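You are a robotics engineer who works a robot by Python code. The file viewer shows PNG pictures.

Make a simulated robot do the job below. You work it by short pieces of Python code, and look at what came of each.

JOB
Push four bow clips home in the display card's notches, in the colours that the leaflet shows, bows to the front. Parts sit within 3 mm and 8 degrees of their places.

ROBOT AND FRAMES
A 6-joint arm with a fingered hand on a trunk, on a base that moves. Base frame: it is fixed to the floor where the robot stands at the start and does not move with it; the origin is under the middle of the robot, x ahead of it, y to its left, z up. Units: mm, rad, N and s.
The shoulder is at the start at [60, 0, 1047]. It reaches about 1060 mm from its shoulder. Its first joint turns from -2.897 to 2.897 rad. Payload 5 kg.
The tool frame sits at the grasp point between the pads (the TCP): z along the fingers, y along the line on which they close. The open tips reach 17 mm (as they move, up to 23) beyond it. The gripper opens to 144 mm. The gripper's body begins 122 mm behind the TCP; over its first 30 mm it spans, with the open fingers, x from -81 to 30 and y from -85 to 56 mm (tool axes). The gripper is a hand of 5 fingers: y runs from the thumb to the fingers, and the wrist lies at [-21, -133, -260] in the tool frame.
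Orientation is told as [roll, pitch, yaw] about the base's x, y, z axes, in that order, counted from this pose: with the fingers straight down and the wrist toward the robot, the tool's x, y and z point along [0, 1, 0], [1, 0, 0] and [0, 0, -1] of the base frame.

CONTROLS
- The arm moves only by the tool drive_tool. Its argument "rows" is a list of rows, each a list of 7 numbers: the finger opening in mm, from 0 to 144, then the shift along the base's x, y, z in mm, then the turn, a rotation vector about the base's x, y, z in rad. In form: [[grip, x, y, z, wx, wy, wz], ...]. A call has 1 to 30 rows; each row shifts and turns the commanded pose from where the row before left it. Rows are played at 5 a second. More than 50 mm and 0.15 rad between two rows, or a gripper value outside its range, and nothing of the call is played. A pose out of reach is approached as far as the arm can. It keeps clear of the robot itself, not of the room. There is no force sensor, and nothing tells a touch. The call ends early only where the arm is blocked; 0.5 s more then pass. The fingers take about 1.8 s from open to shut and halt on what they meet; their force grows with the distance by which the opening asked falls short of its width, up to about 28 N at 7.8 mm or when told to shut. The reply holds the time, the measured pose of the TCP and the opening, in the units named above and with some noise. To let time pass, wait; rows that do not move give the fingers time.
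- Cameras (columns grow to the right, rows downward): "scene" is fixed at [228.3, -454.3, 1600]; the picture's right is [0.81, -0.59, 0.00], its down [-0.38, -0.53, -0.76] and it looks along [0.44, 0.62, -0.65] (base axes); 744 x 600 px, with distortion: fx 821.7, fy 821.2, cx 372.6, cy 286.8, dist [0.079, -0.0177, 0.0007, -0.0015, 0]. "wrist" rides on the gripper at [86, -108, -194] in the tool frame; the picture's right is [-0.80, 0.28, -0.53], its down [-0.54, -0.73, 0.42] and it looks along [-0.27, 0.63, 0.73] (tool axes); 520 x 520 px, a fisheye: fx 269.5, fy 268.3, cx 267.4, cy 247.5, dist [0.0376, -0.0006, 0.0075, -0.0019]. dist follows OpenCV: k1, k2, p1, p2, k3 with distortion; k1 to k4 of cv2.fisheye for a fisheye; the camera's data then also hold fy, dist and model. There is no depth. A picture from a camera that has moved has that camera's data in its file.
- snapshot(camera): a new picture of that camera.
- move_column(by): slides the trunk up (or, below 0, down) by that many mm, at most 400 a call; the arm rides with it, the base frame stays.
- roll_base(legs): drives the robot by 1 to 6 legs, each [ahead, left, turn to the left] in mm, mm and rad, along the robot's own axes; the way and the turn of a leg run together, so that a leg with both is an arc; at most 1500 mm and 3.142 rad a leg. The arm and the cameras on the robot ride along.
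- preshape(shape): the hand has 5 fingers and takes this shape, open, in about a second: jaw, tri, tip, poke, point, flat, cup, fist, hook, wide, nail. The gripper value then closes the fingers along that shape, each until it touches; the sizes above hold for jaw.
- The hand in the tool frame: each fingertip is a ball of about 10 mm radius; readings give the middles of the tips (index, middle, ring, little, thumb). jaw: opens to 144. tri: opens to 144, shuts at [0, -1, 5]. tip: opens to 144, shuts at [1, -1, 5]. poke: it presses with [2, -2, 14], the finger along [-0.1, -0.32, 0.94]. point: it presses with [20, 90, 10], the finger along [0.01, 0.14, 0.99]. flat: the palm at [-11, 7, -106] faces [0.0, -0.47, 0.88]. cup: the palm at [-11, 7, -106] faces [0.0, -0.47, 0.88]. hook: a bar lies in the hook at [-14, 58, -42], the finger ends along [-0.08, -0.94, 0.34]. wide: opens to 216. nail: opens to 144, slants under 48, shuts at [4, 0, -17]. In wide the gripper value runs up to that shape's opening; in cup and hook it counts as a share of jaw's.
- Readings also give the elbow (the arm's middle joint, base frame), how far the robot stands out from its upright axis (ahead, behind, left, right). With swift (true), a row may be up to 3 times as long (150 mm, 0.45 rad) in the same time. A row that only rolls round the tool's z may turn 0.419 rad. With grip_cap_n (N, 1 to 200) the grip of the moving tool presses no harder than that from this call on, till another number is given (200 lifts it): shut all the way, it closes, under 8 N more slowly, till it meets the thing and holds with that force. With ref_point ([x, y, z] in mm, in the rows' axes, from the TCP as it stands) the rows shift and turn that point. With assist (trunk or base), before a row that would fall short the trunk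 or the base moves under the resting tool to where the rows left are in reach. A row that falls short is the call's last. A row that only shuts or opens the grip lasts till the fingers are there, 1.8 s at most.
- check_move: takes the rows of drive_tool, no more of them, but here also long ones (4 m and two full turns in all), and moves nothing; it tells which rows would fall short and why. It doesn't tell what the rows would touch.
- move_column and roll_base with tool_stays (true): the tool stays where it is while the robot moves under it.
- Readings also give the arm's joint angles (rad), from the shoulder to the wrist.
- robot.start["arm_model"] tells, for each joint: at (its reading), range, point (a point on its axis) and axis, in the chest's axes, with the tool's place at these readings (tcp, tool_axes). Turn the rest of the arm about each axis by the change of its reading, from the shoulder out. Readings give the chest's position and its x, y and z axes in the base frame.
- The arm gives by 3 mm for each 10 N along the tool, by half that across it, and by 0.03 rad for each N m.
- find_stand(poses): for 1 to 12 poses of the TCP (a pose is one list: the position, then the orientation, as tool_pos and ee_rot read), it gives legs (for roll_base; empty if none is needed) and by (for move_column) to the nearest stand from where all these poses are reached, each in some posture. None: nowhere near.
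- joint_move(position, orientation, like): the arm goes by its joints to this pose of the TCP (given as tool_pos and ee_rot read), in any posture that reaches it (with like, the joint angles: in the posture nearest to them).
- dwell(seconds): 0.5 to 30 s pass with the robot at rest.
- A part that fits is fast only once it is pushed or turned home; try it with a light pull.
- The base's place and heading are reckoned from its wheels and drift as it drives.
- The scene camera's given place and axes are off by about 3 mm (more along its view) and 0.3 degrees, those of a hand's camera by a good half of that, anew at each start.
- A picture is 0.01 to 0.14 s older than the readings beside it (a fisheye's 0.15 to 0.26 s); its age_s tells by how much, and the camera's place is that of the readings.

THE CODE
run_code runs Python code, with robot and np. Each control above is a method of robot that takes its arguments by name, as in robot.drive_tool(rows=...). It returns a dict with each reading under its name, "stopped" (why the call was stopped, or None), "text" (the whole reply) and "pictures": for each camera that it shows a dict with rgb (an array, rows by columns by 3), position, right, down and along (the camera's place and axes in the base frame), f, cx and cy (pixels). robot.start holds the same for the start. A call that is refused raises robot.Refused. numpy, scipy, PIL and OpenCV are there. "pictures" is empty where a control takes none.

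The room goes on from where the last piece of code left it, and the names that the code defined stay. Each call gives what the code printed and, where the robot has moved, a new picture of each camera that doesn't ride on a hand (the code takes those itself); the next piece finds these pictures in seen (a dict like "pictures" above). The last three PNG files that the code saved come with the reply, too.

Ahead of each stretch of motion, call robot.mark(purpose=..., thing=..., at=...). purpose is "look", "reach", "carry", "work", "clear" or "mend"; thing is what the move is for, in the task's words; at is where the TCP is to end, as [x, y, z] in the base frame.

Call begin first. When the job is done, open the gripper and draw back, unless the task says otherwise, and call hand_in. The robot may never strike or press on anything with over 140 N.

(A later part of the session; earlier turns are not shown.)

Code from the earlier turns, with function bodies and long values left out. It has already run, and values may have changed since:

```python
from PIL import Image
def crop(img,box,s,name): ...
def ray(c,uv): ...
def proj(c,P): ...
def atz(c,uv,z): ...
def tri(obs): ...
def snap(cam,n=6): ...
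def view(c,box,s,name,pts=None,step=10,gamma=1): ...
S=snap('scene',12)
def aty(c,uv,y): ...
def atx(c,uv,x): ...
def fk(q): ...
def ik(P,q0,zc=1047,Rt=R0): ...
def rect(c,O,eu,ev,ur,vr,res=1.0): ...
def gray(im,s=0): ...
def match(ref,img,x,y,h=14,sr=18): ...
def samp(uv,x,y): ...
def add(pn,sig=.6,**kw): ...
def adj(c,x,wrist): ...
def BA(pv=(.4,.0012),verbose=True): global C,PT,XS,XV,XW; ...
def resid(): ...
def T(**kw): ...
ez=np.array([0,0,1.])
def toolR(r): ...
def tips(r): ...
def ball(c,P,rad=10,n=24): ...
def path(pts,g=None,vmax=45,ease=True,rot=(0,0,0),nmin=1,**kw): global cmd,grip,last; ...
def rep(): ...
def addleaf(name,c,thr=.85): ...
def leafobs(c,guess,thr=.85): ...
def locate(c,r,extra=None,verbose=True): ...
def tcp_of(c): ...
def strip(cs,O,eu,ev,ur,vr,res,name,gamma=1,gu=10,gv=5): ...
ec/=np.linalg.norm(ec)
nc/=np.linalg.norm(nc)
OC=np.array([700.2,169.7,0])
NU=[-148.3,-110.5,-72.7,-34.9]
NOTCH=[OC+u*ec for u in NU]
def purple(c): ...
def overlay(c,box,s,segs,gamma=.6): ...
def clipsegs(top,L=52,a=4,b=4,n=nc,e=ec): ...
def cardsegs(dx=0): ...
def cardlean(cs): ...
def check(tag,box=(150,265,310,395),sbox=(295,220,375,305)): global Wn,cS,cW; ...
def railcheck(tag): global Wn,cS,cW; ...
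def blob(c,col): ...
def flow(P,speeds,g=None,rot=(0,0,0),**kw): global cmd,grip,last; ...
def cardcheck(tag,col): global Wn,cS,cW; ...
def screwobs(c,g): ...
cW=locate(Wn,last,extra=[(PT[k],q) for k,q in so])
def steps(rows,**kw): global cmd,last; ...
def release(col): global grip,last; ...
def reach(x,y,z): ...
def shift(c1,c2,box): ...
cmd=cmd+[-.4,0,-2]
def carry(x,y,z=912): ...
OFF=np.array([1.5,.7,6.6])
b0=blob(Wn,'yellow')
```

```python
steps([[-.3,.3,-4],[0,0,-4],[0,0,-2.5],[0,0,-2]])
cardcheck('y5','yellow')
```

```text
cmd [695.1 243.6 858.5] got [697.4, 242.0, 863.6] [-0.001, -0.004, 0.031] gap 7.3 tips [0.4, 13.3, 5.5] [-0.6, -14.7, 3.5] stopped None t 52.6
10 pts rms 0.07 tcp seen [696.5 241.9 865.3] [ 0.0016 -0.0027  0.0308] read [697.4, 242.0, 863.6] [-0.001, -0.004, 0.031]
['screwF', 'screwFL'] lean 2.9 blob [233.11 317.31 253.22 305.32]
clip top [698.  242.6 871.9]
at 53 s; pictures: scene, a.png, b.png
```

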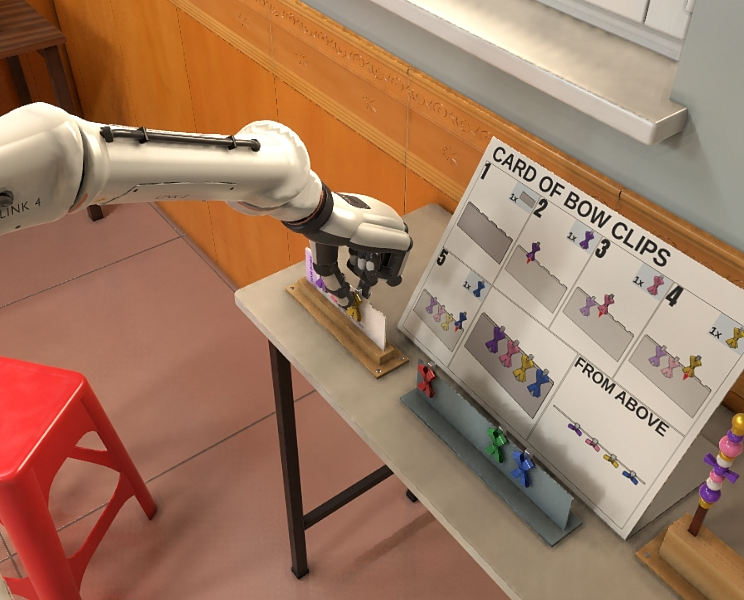

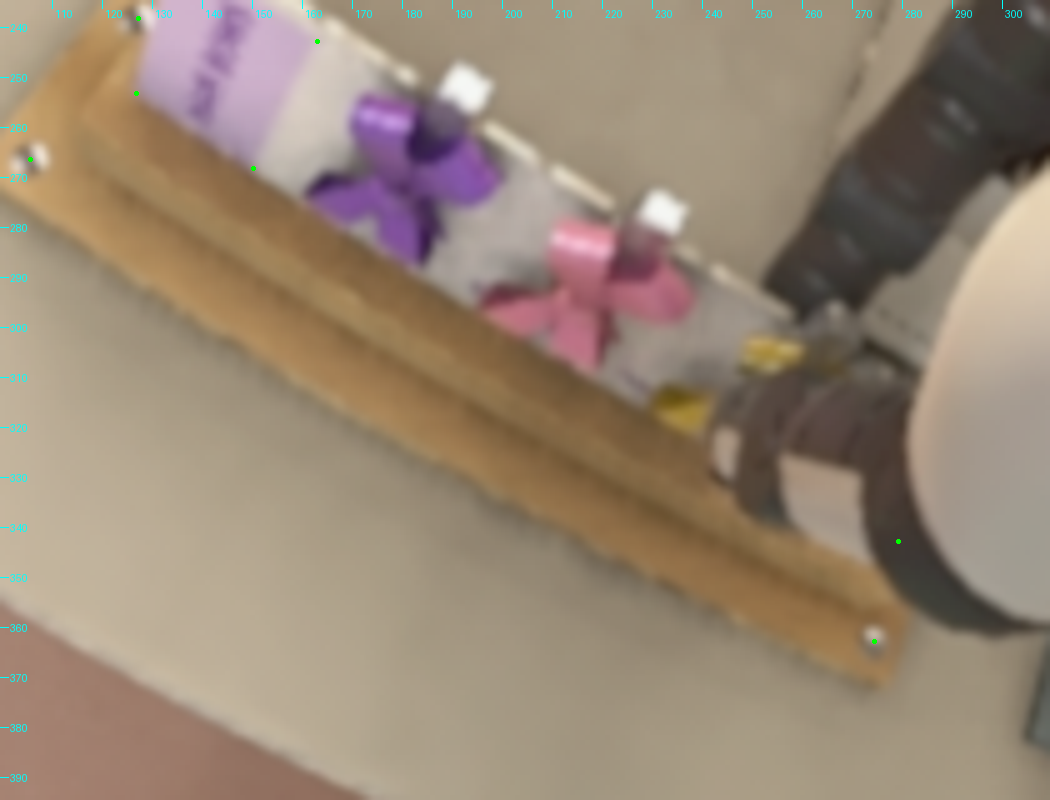

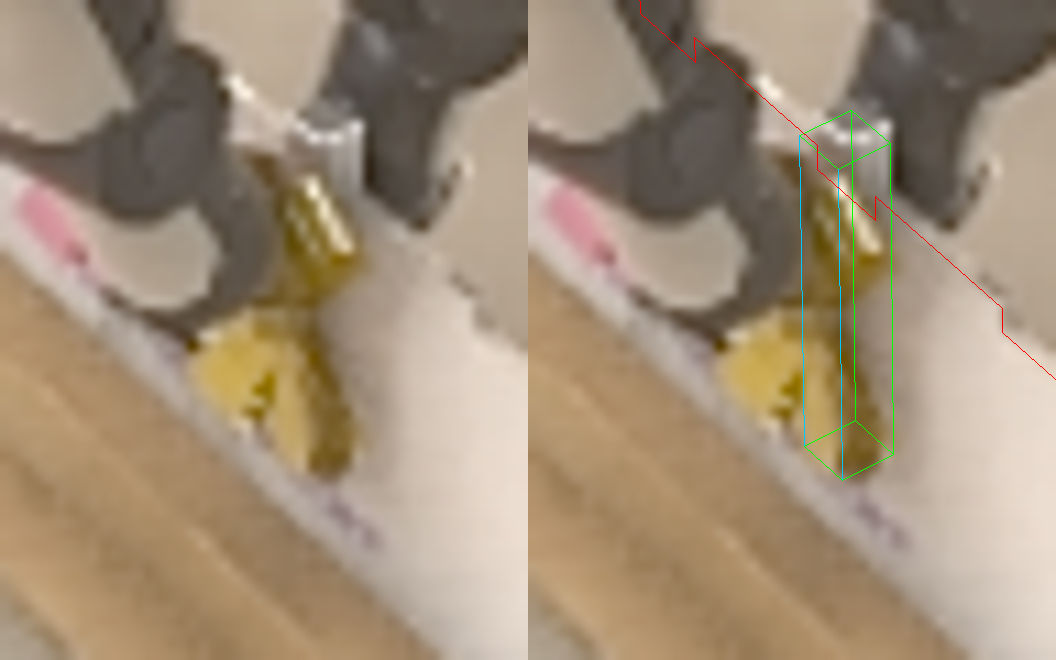

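```python
robot.mark(purpose='clear',thing='yellow bow clip',at=[696,242,895])
last=robot.drive_tool(rows=[[0,0,0,3,0,0,0],[0,0,0,2.5,0,0,0],[34,0,0,0,0,0,0]]);grip=34;cmd=cmd+[0,0,5.5];rep()
robot.mark(purpose='reach',thing='blue bow clip',at=[704,-82.6,851])
reach(703.2,-80.9,849.7)
railcheck('b0');print(blob(Wn,'blue'))
strip([C['W1'],cW],OC,ec,ez,(-190,0),(800,885),.18,'c.png')
```

```text
cmd [695.1 243.6 864. ] got [695.2, 242.9, 864.9] [-0.002, 0.0, 0.032] gap 35.7 tips [-0.3, 28.1, 5.1] [-0.1, -27.7, 4.0] stopped None t 54.4
cmd [703.2 -80.9 849.7] got [703.9, -80.5, 849.9] [-0.001, 0.0, 0.032] gap 35.7 tips [-0.3, 28.1, 5.1] [-0.1, -27.7, 4.0] stopped None t 58.4
24 pts rms 0.1 tcp seen [704.2 -82.1 851.3] [0.0018 0.0017 0.0303] read [703.9, -80.5, 849.9] [-0.001, 0.0, 0.032]
[235.38 315.03 252.2  305.9 ]
at 58 s; pictures: scene, a.png, b.png, c.png
```

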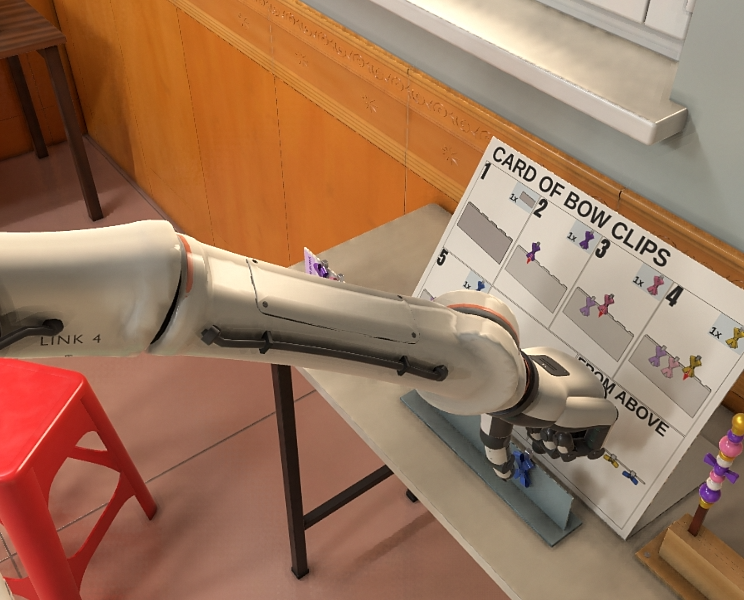

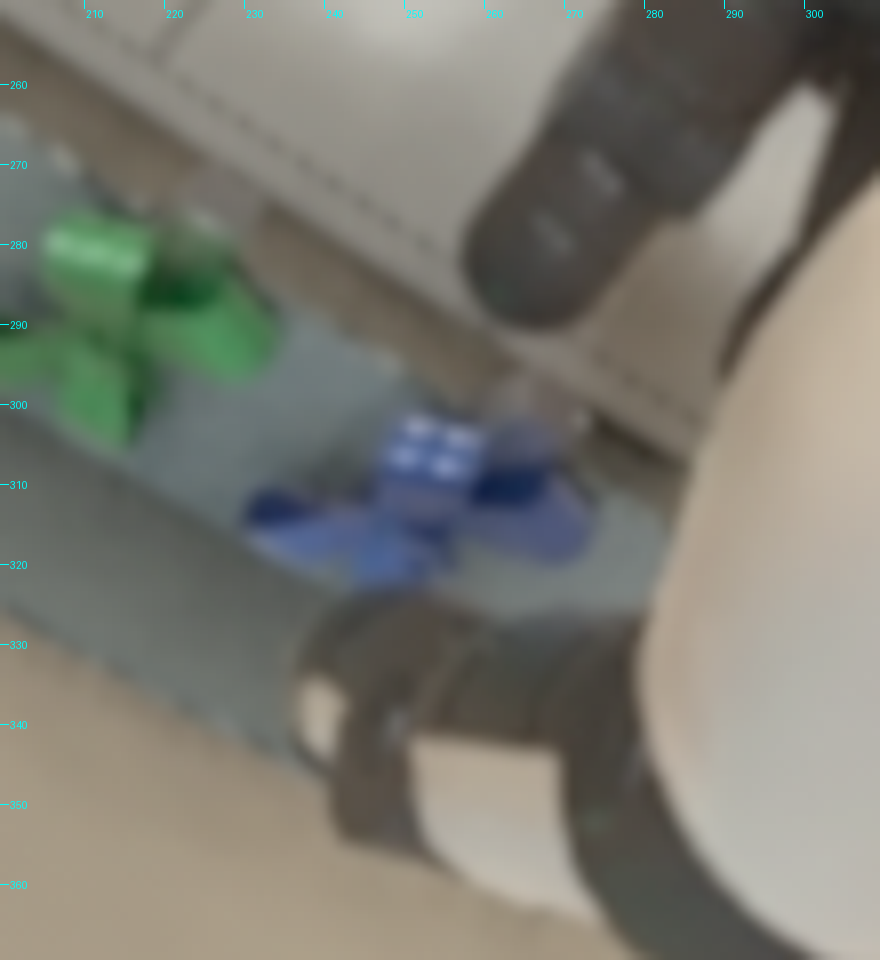

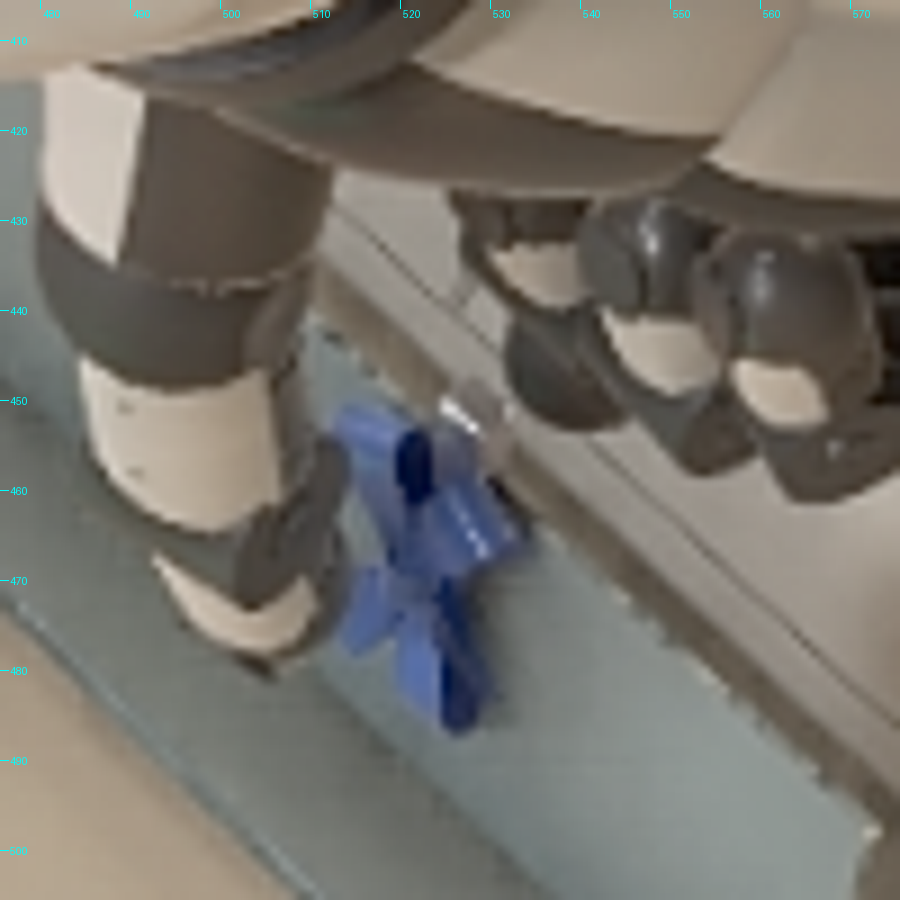

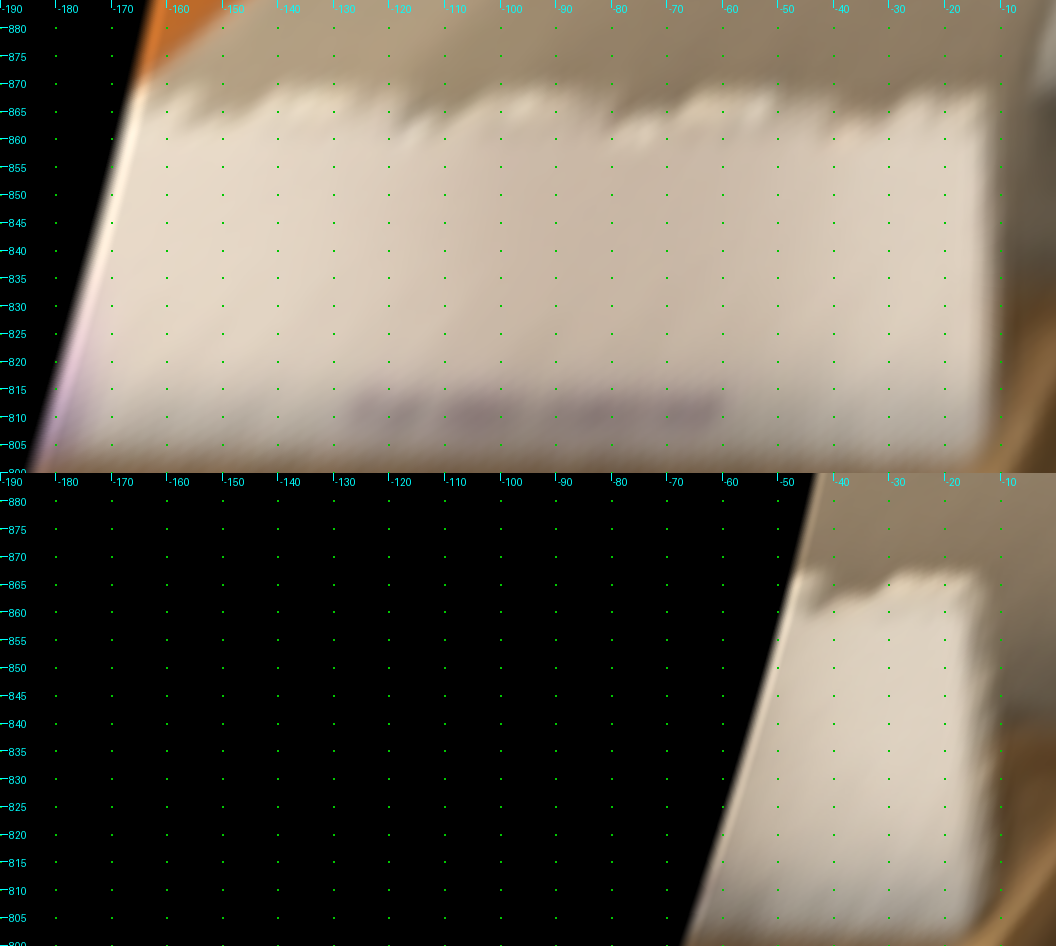

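```python
last=robot.drive_tool(rows=[[0,0,0,0,0,0,0]],grip_cap_n=18);grip=0;rep()
railcheck('b1');b1=blob(Wn,'blue');print(b1)
OFF=np.array([706.05,-81.5,858.5])-cW['tcp'];print('OFF',OFF)
if 5<last['finger_gap']<13 and np.abs(b1-[235.2,315.3,252.6,305.3]).max()<2:
    robot.mark(purpose='carry',thing='blue bow clip',at=[697,204,913])
    carry(696.2,205.3)
    OFF[0]-=.3;cardcheck('b2','blue')
    strip([cW],[*OC[:2],872],ec,nc,(-170,-20),(-20,12),.13,'c.png',gamma=.8)
```

```text
cmd [703.2 -80.9 849.7] got [703.6, -80.5, 849.8] [0.0, 0.0, 0.029] gap 11.5 tips [1.3, 14.7, 5.1] [0.0, -14.8, 3.1] stopped None t 60.3
24 pts rms 0.09 tcp seen [704.3 -81.4 851. ] [0.002  0.0015 0.0301] read [703.6, -80.5, 849.8] [0.0, 0.0, 0.029]
[235.54 315.33 253.33 305.67]
OFF [ 1.74892691 -0.14790619  7.48326496]
cmd [696.2 205.3 912. ] got [694.9, 203.2, 914.3] [-0.002, -0.001, 0.03] gap 11.5 tips [1.3, 14.7, 5.1] [0.3, -14.5, 4.0] stopped None t 64.7
13 pts rms 0.15 tcp seen [696.9 204.3 914.8] [0.0017 0.0001 0.0305] read [694.9, 203.2, 914.3] [-0.002, -0.001, 0.03]
['screwF', 'screwFL'] lean 0.46 blob [236.09 315.43 253.97 305.22]
clip top [698.4 204.2 922.3]
at 65 s; pictures: scene, a.png, b.png, c.png
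```

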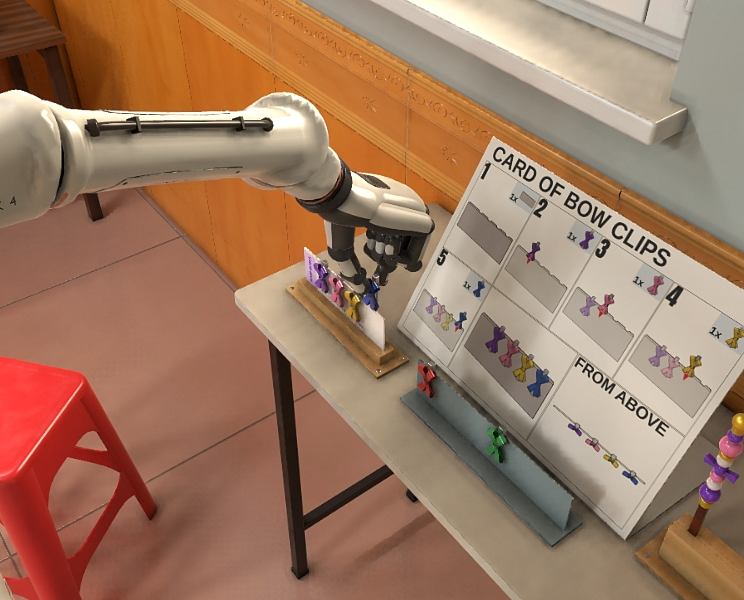

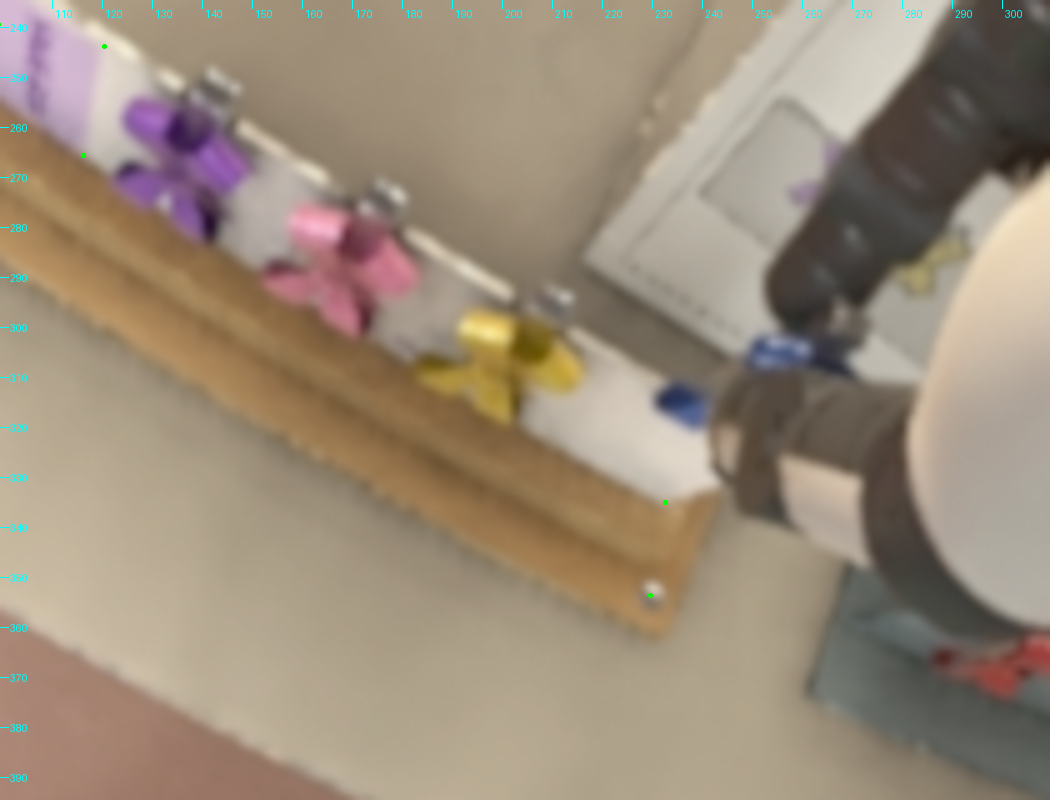

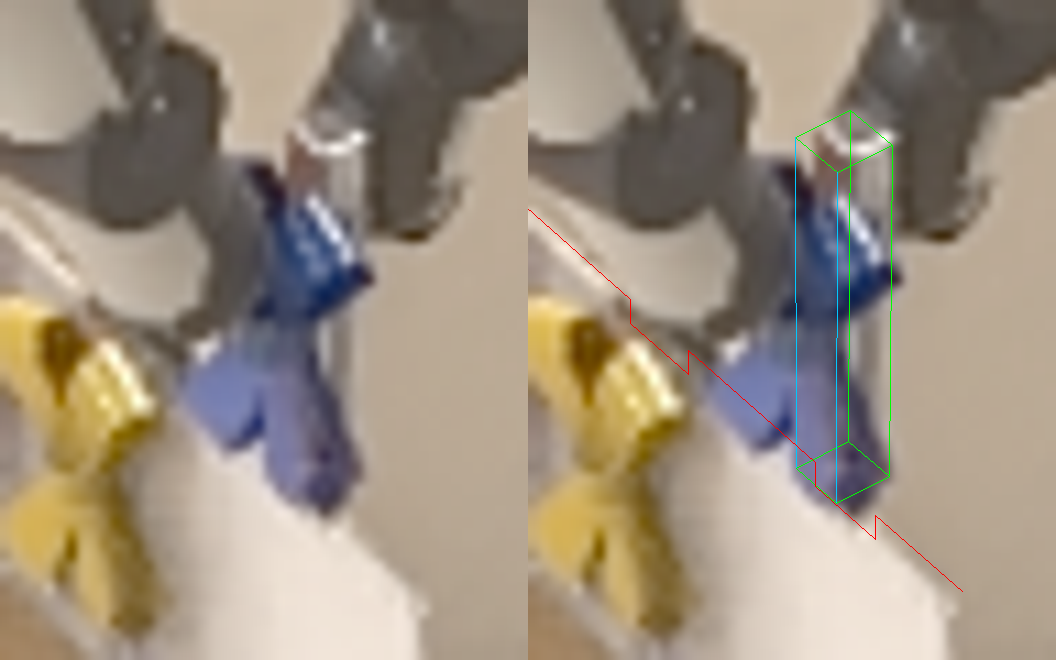

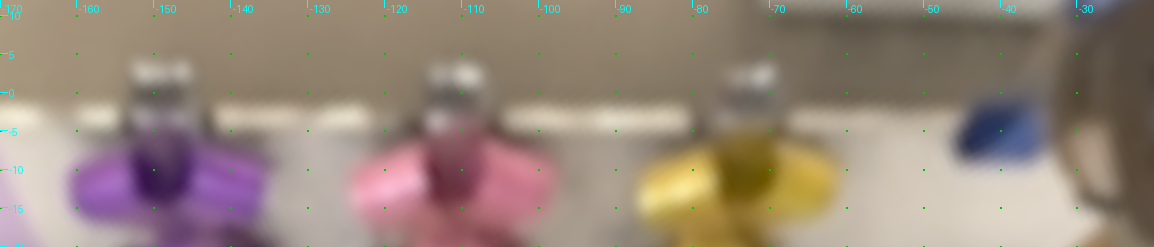

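```python
robot.mark(purpose='work',thing='blue bow clip',at=[697,205,865])
OFF=np.array([1.7,-.6,7.5]);b0=blob(Wn,'blue')
steps([[.2,.7,-4],[0,0,-4],[0,0,-4],[0,0,-4],[0,0,-2]])
cardcheck('b3','blue')
```

```text
cmd [696.4 206.  894. ] got [696.4, 205.5, 894.4] [-0.002, 0.0, 0.03] gap 11.5 tips [1.3, 14.7, 5.1] [0.3, -14.5, 4.0] stopped None t 66.1
14 pts rms 0.16 tcp seen [697.  205.1 896.2] [0.0008 0.002  0.0299] read [696.4, 205.5, 894.4] [-0.002, 0.0, 0.03]
['screwF', 'screwFL'] lean -5.47 blob [236.17 315.53 253.79 305.15]
clip top [698.7 204.5 903.7]
at 66 s; pictures: scene, a.png, b.png
```

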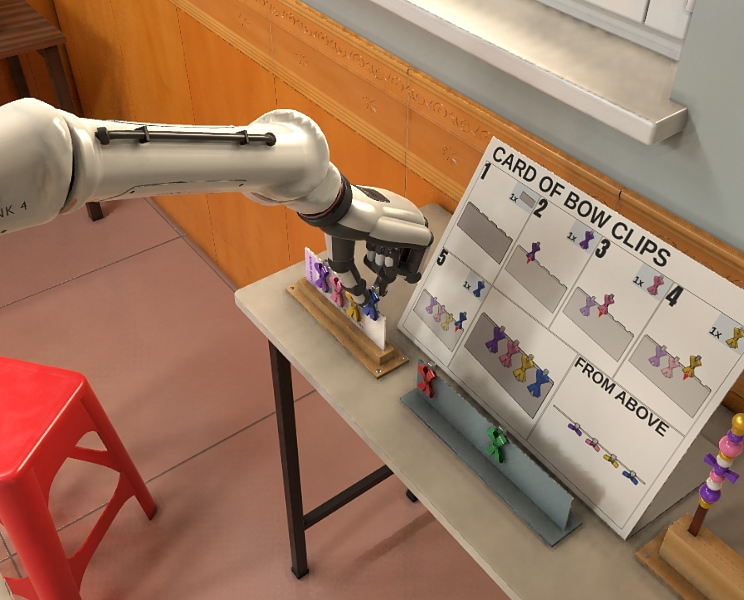

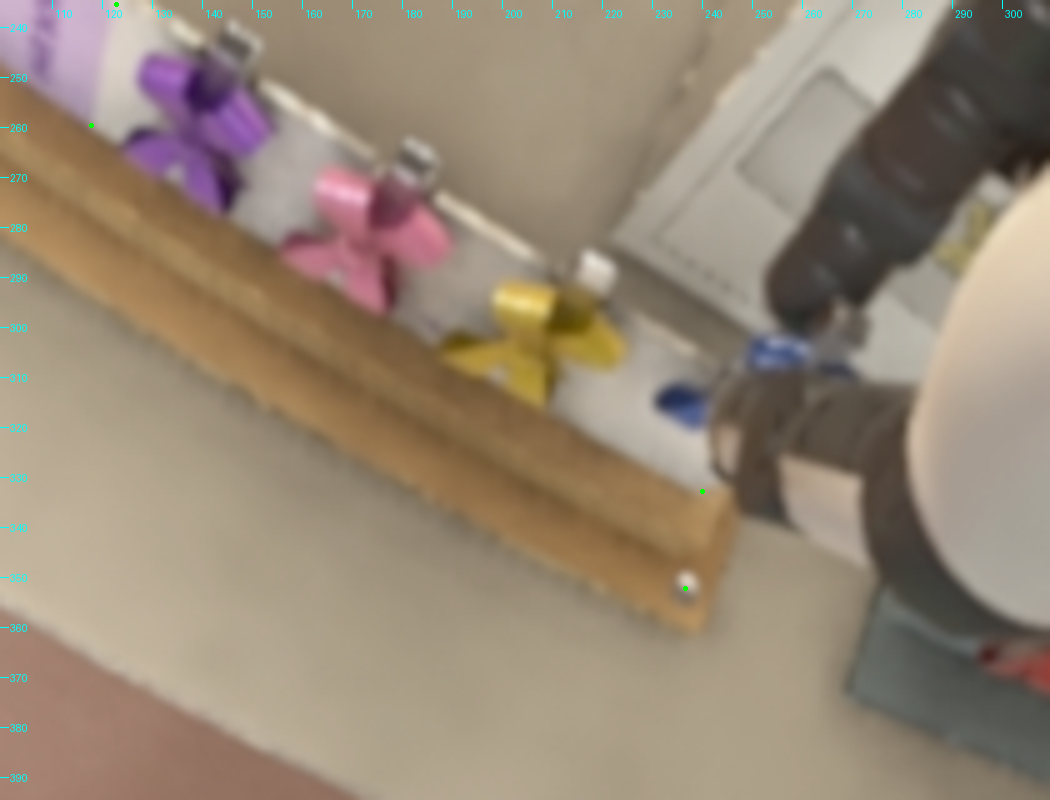

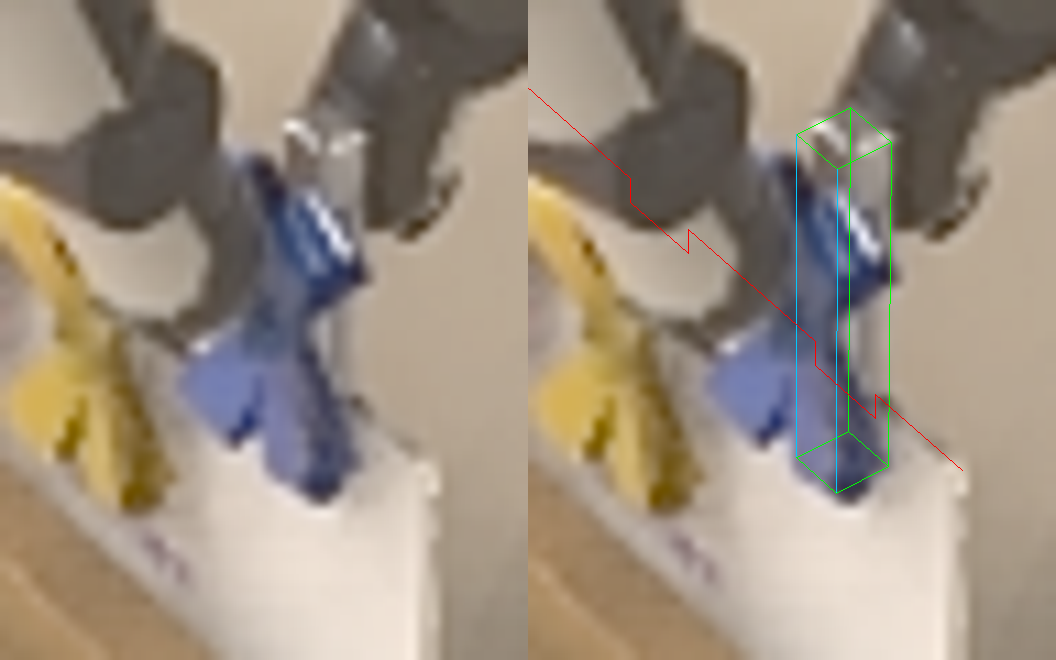

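```python
steps([[0,.3,-5],[0,0,-7],[0,0,-7],[0,0,-6],[0,0,-4.5],[0,0,-3.5],[0,0,-2],[0,0,-1]])
cardcheck('b5','blue')
```

```text
cmd [696.4 206.3 858. ] got [697.2, 205.2, 863.2] [0.0, -0.004, 0.032] gap 11.6 tips [1.3, 14.7, 5.1] [0.3, -14.5, 4.0] stopped None t 67.9
17 pts rms 0.1 tcp seen [697.9 204.9 864.6] [ 0.0019 -0.0021  0.03  ] read [697.2, 205.2, 863.2] [0.0, -0.004, 0.032]
['screwF', 'screwFL'] lean 2.8 blob [236.24 315.52 254.15 305.18]
clip top [699.6 204.3 872.1]
at 68 s; pictures: scene, a.png, b.png
```

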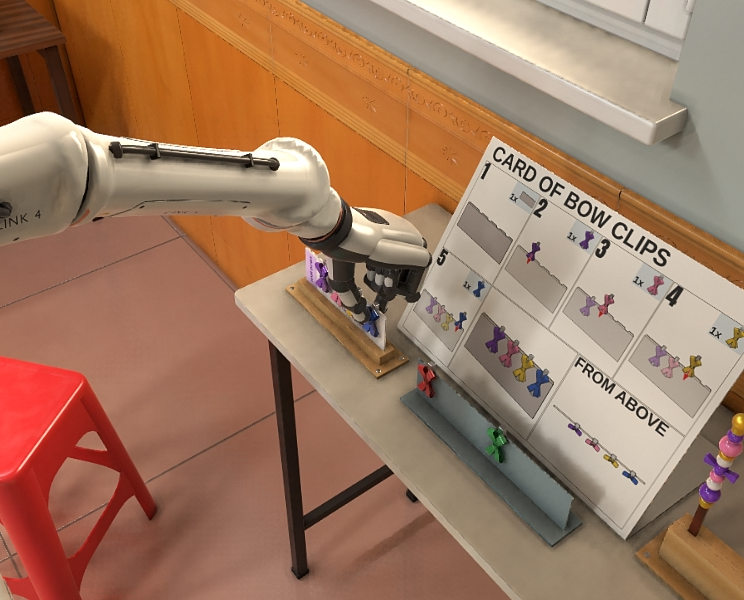

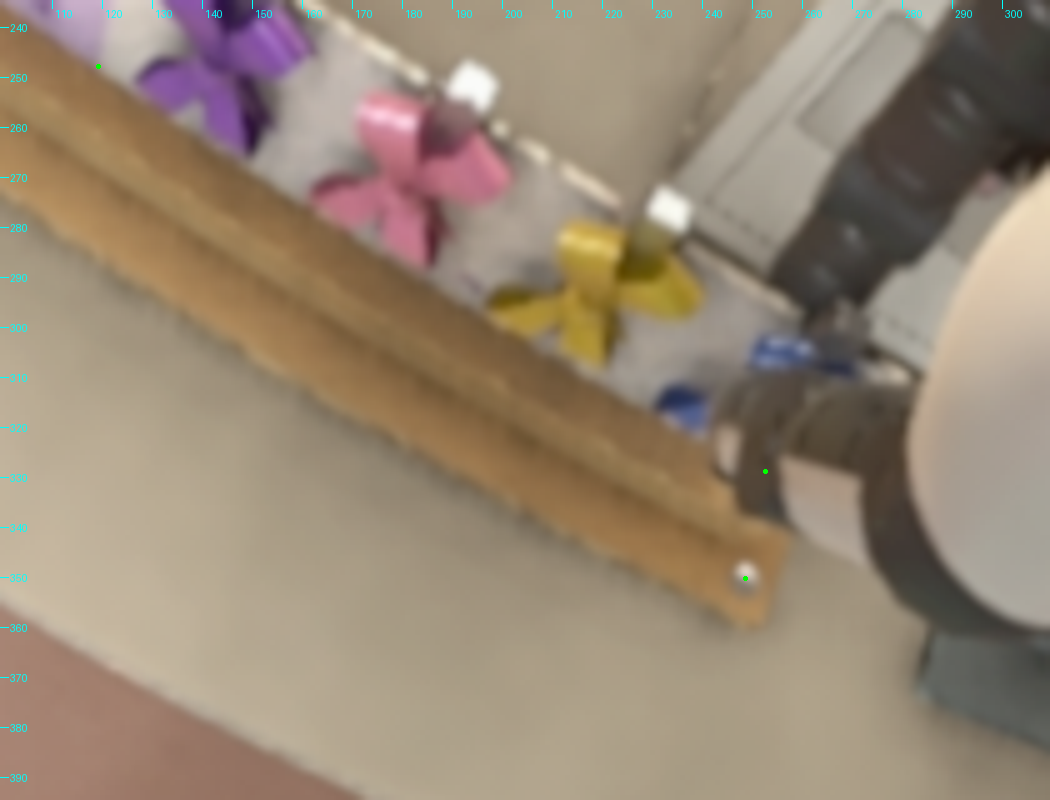

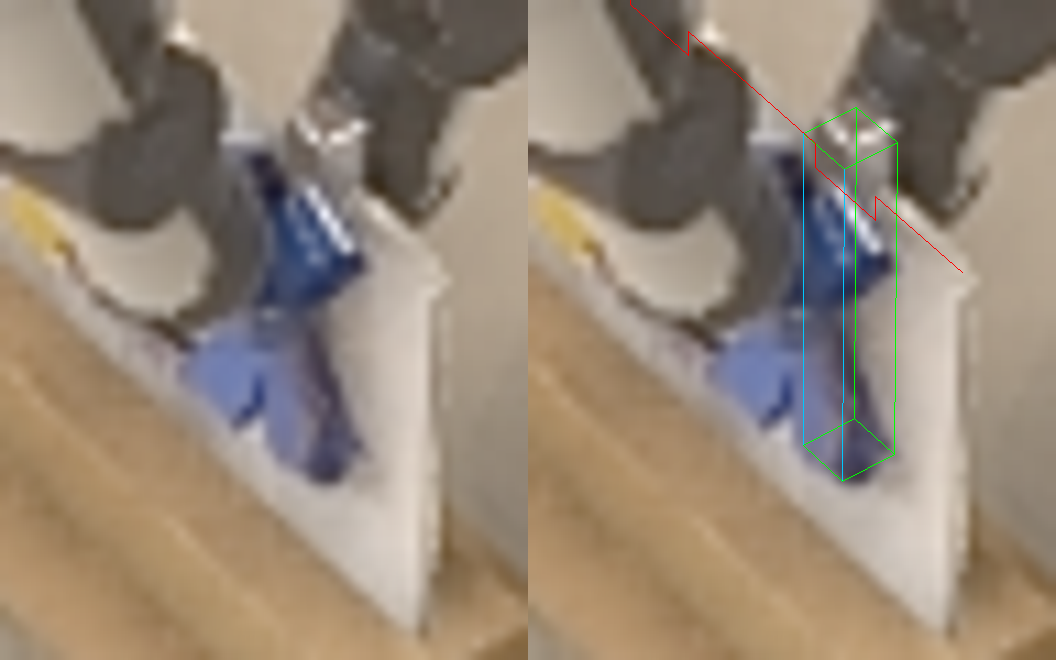

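```python
robot.mark(purpose='clear',thing='blue bow clip',at=[615,178,975])
last=robot.drive_tool(rows=[[0,0,0,3,0,0,0],[0,0,0,2.5,0,0,0],[36,0,0,0,0,0,0]]);grip=36;cmd=cmd+[0,0,5.5];rep()
x0,y0,_=cmd
P=np.array([cmd,[x0,y0,872],[x0,y0,886],[x0-1,y0,904],[x0-12,y0-4,926],[x0-33,y0-11,946],[x0-56,y0-19,962],[x0-72,y0-25,971],[615,178,975]])
G=[36,36,40,52,66,80,80,80]
last=robot.drive_tool(rows=[[float(g),*map(float,d),0,0,0] for g,d in zip(G,np.diff(P,axis=0))]);cmd=P[-1];grip=80;rep()
Wn=snap('wrist',10);Sn=snap('scene',10);cS=adj(Sn,XS,0)
so=screwobs(Wn,adj(Wn,XW,1));cW=locate(Wn,last,extra=[(PT[k],q) for k,q in so])
view(Sn,(280,235,415,385),7,'a.png',gamma=.85)
u,v=proj(cW,[697,262,840]).astype(int);view(Wn,(u-85,v-65,u+85,v+65),6,'b.png')
strip([cW,cS],OC-8*nc,ec,ez,(-210,0),(800,895),.19,'c.png')
```

```text
cmd [696.4 206.3 863.5] got [697.0, 205.1, 864.9] [-0.002, 0.0, 0.032] gap 36.4 tips [0.8, 27.0, 6.6] [-0.7, -29.3, 4.6] stopped None t 70.0
cmd [615. 178. 975.] got [615.8, 176.0, 977.0] [-0.002, -0.002, 0.032] gap 76.6 tips [0.4, 50.5, 5.7] [-0.1, -51.6, 4.6] stopped None t 72.2
11 pts rms 0.16 tcp seen [615.7 174.8 978.1] [ 0.0024 -0.0032  0.0284] read [615.8, 176.0, 977.0] [-0.002, -0.002, 0.032]
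at 72 s; pictures: scene, a.png, b.png, c.png
```

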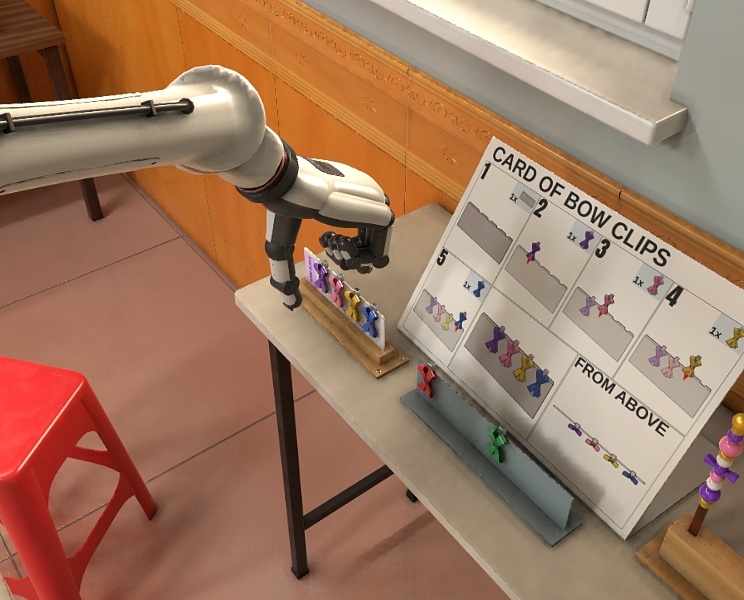

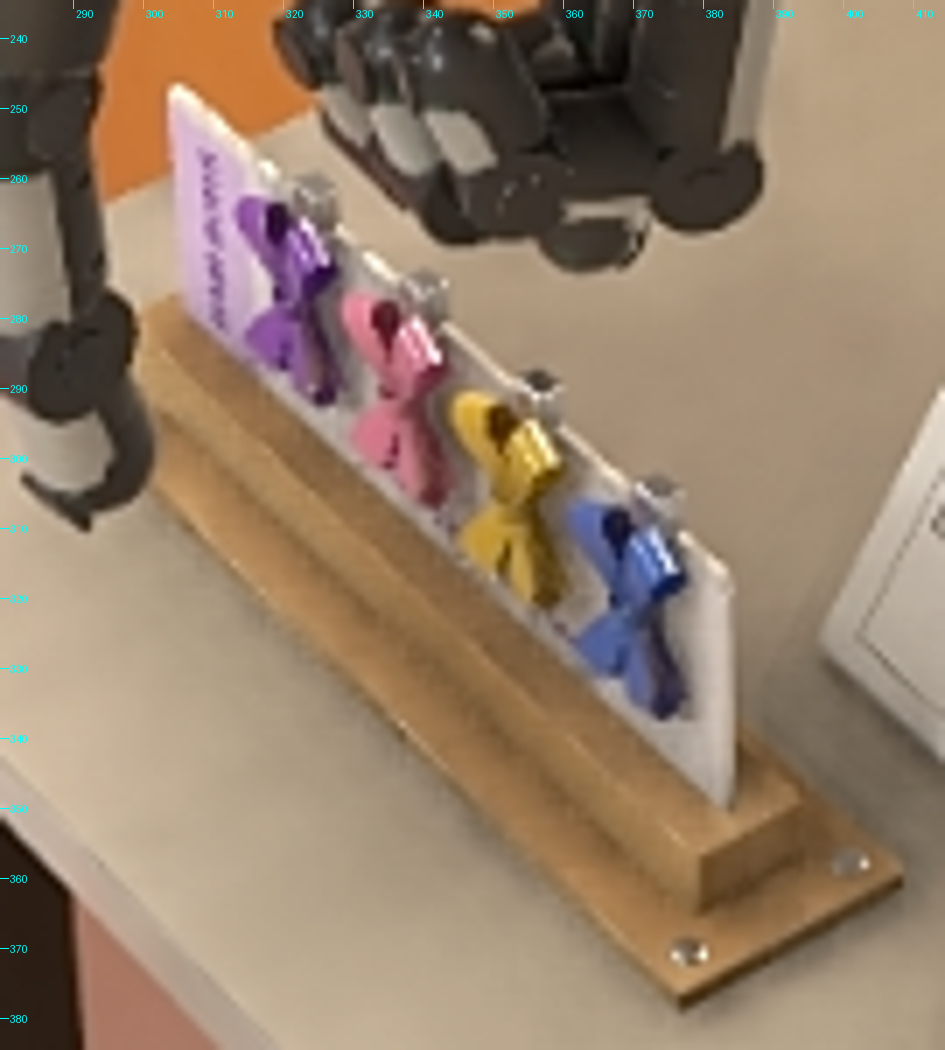

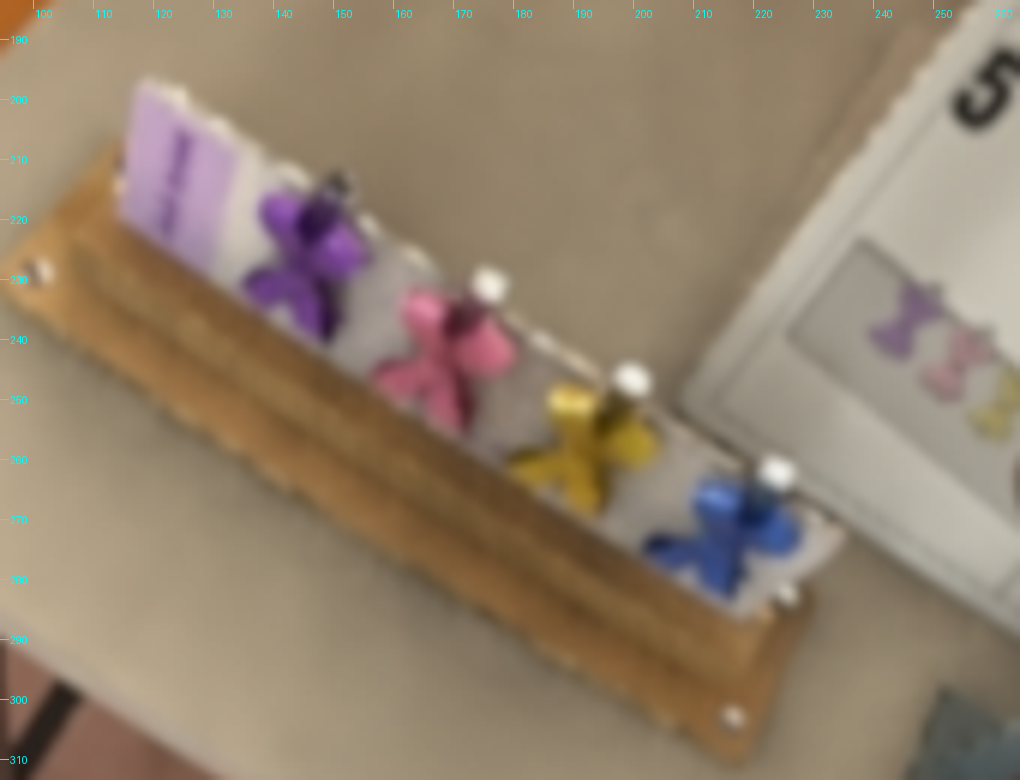

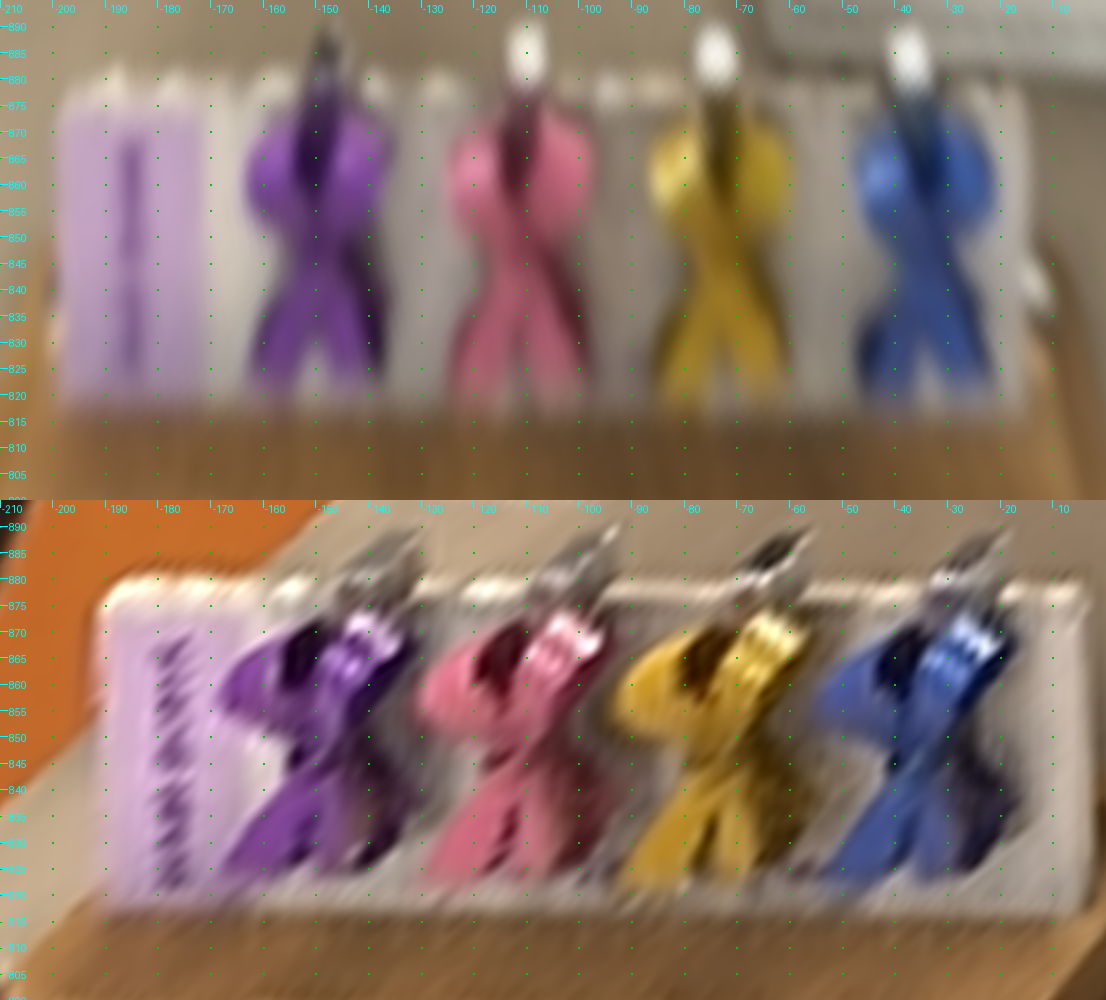

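```python
for nm,a,b,u in (('purple',(324.5,261.3),(150.5,214),NU[0]),('pink',(340,275.3),(176,231),NU[1]),('yellow',(356.7,289.5),(199.6,246.6),NU[2]),('blue',(373.7,304.7),(224,262),NU[3])):
    P,e=tri([(cS,np.array(a)),(cW,np.array(b))]);print(nm,'along',round((P-OC)@ec-u,1),'across',round((P-OC)@nc,1),'z',P[2].round(1),e)
strip([cW],[*OC[:2],872],ec,nc,(-170,-10),(-20,12),.14,'a.png',gamma=.8)
Image.fromarray(np.clip(np.abs(Sn['rgb'].astype(int)-S['rgb'])*3,0,255).astype(np.uint8)).save('b.png')
```

```text
purple along -2.9 across 0.6 z 871.5 [array([ 0., -0.]), array([-0.,  0.])]
pink along -0.2 across -1.4 z 873.9 [array([ 0.1, -0.1]), array([-0.1,  0.2])]
yellow along -1.0 across -0.5 z 872.7 [array([-0.1,  0.1]), array([ 0.1, -0.1])]
blue along -0.4 across -0.7 z 872.9 [array([ 0.1, -0.1]), array([-0. ,  0.1])]
at 72 s; pictures: a.png, b.png
```

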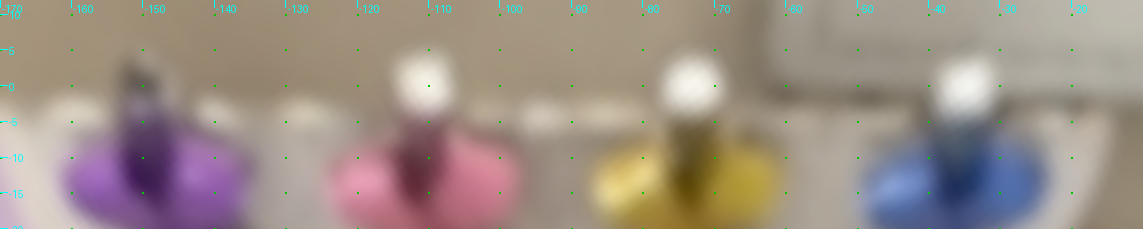

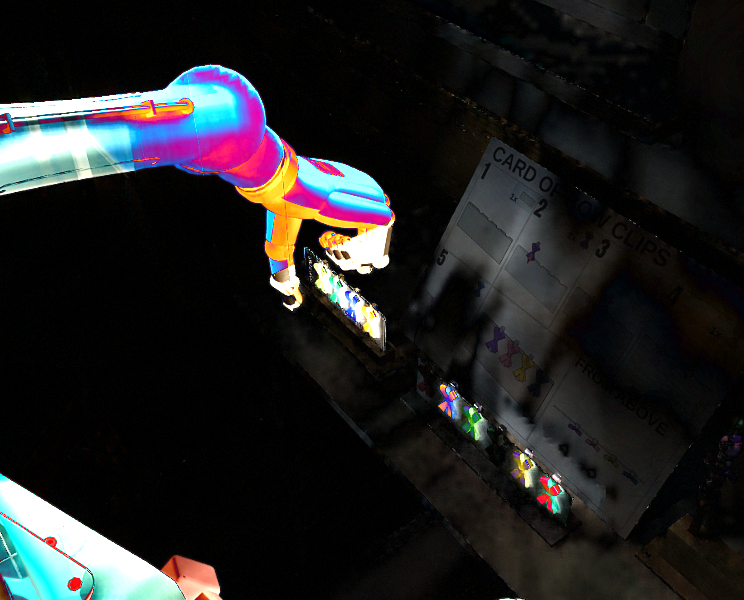

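Request:
hand_in()

```text
Handed in.
```

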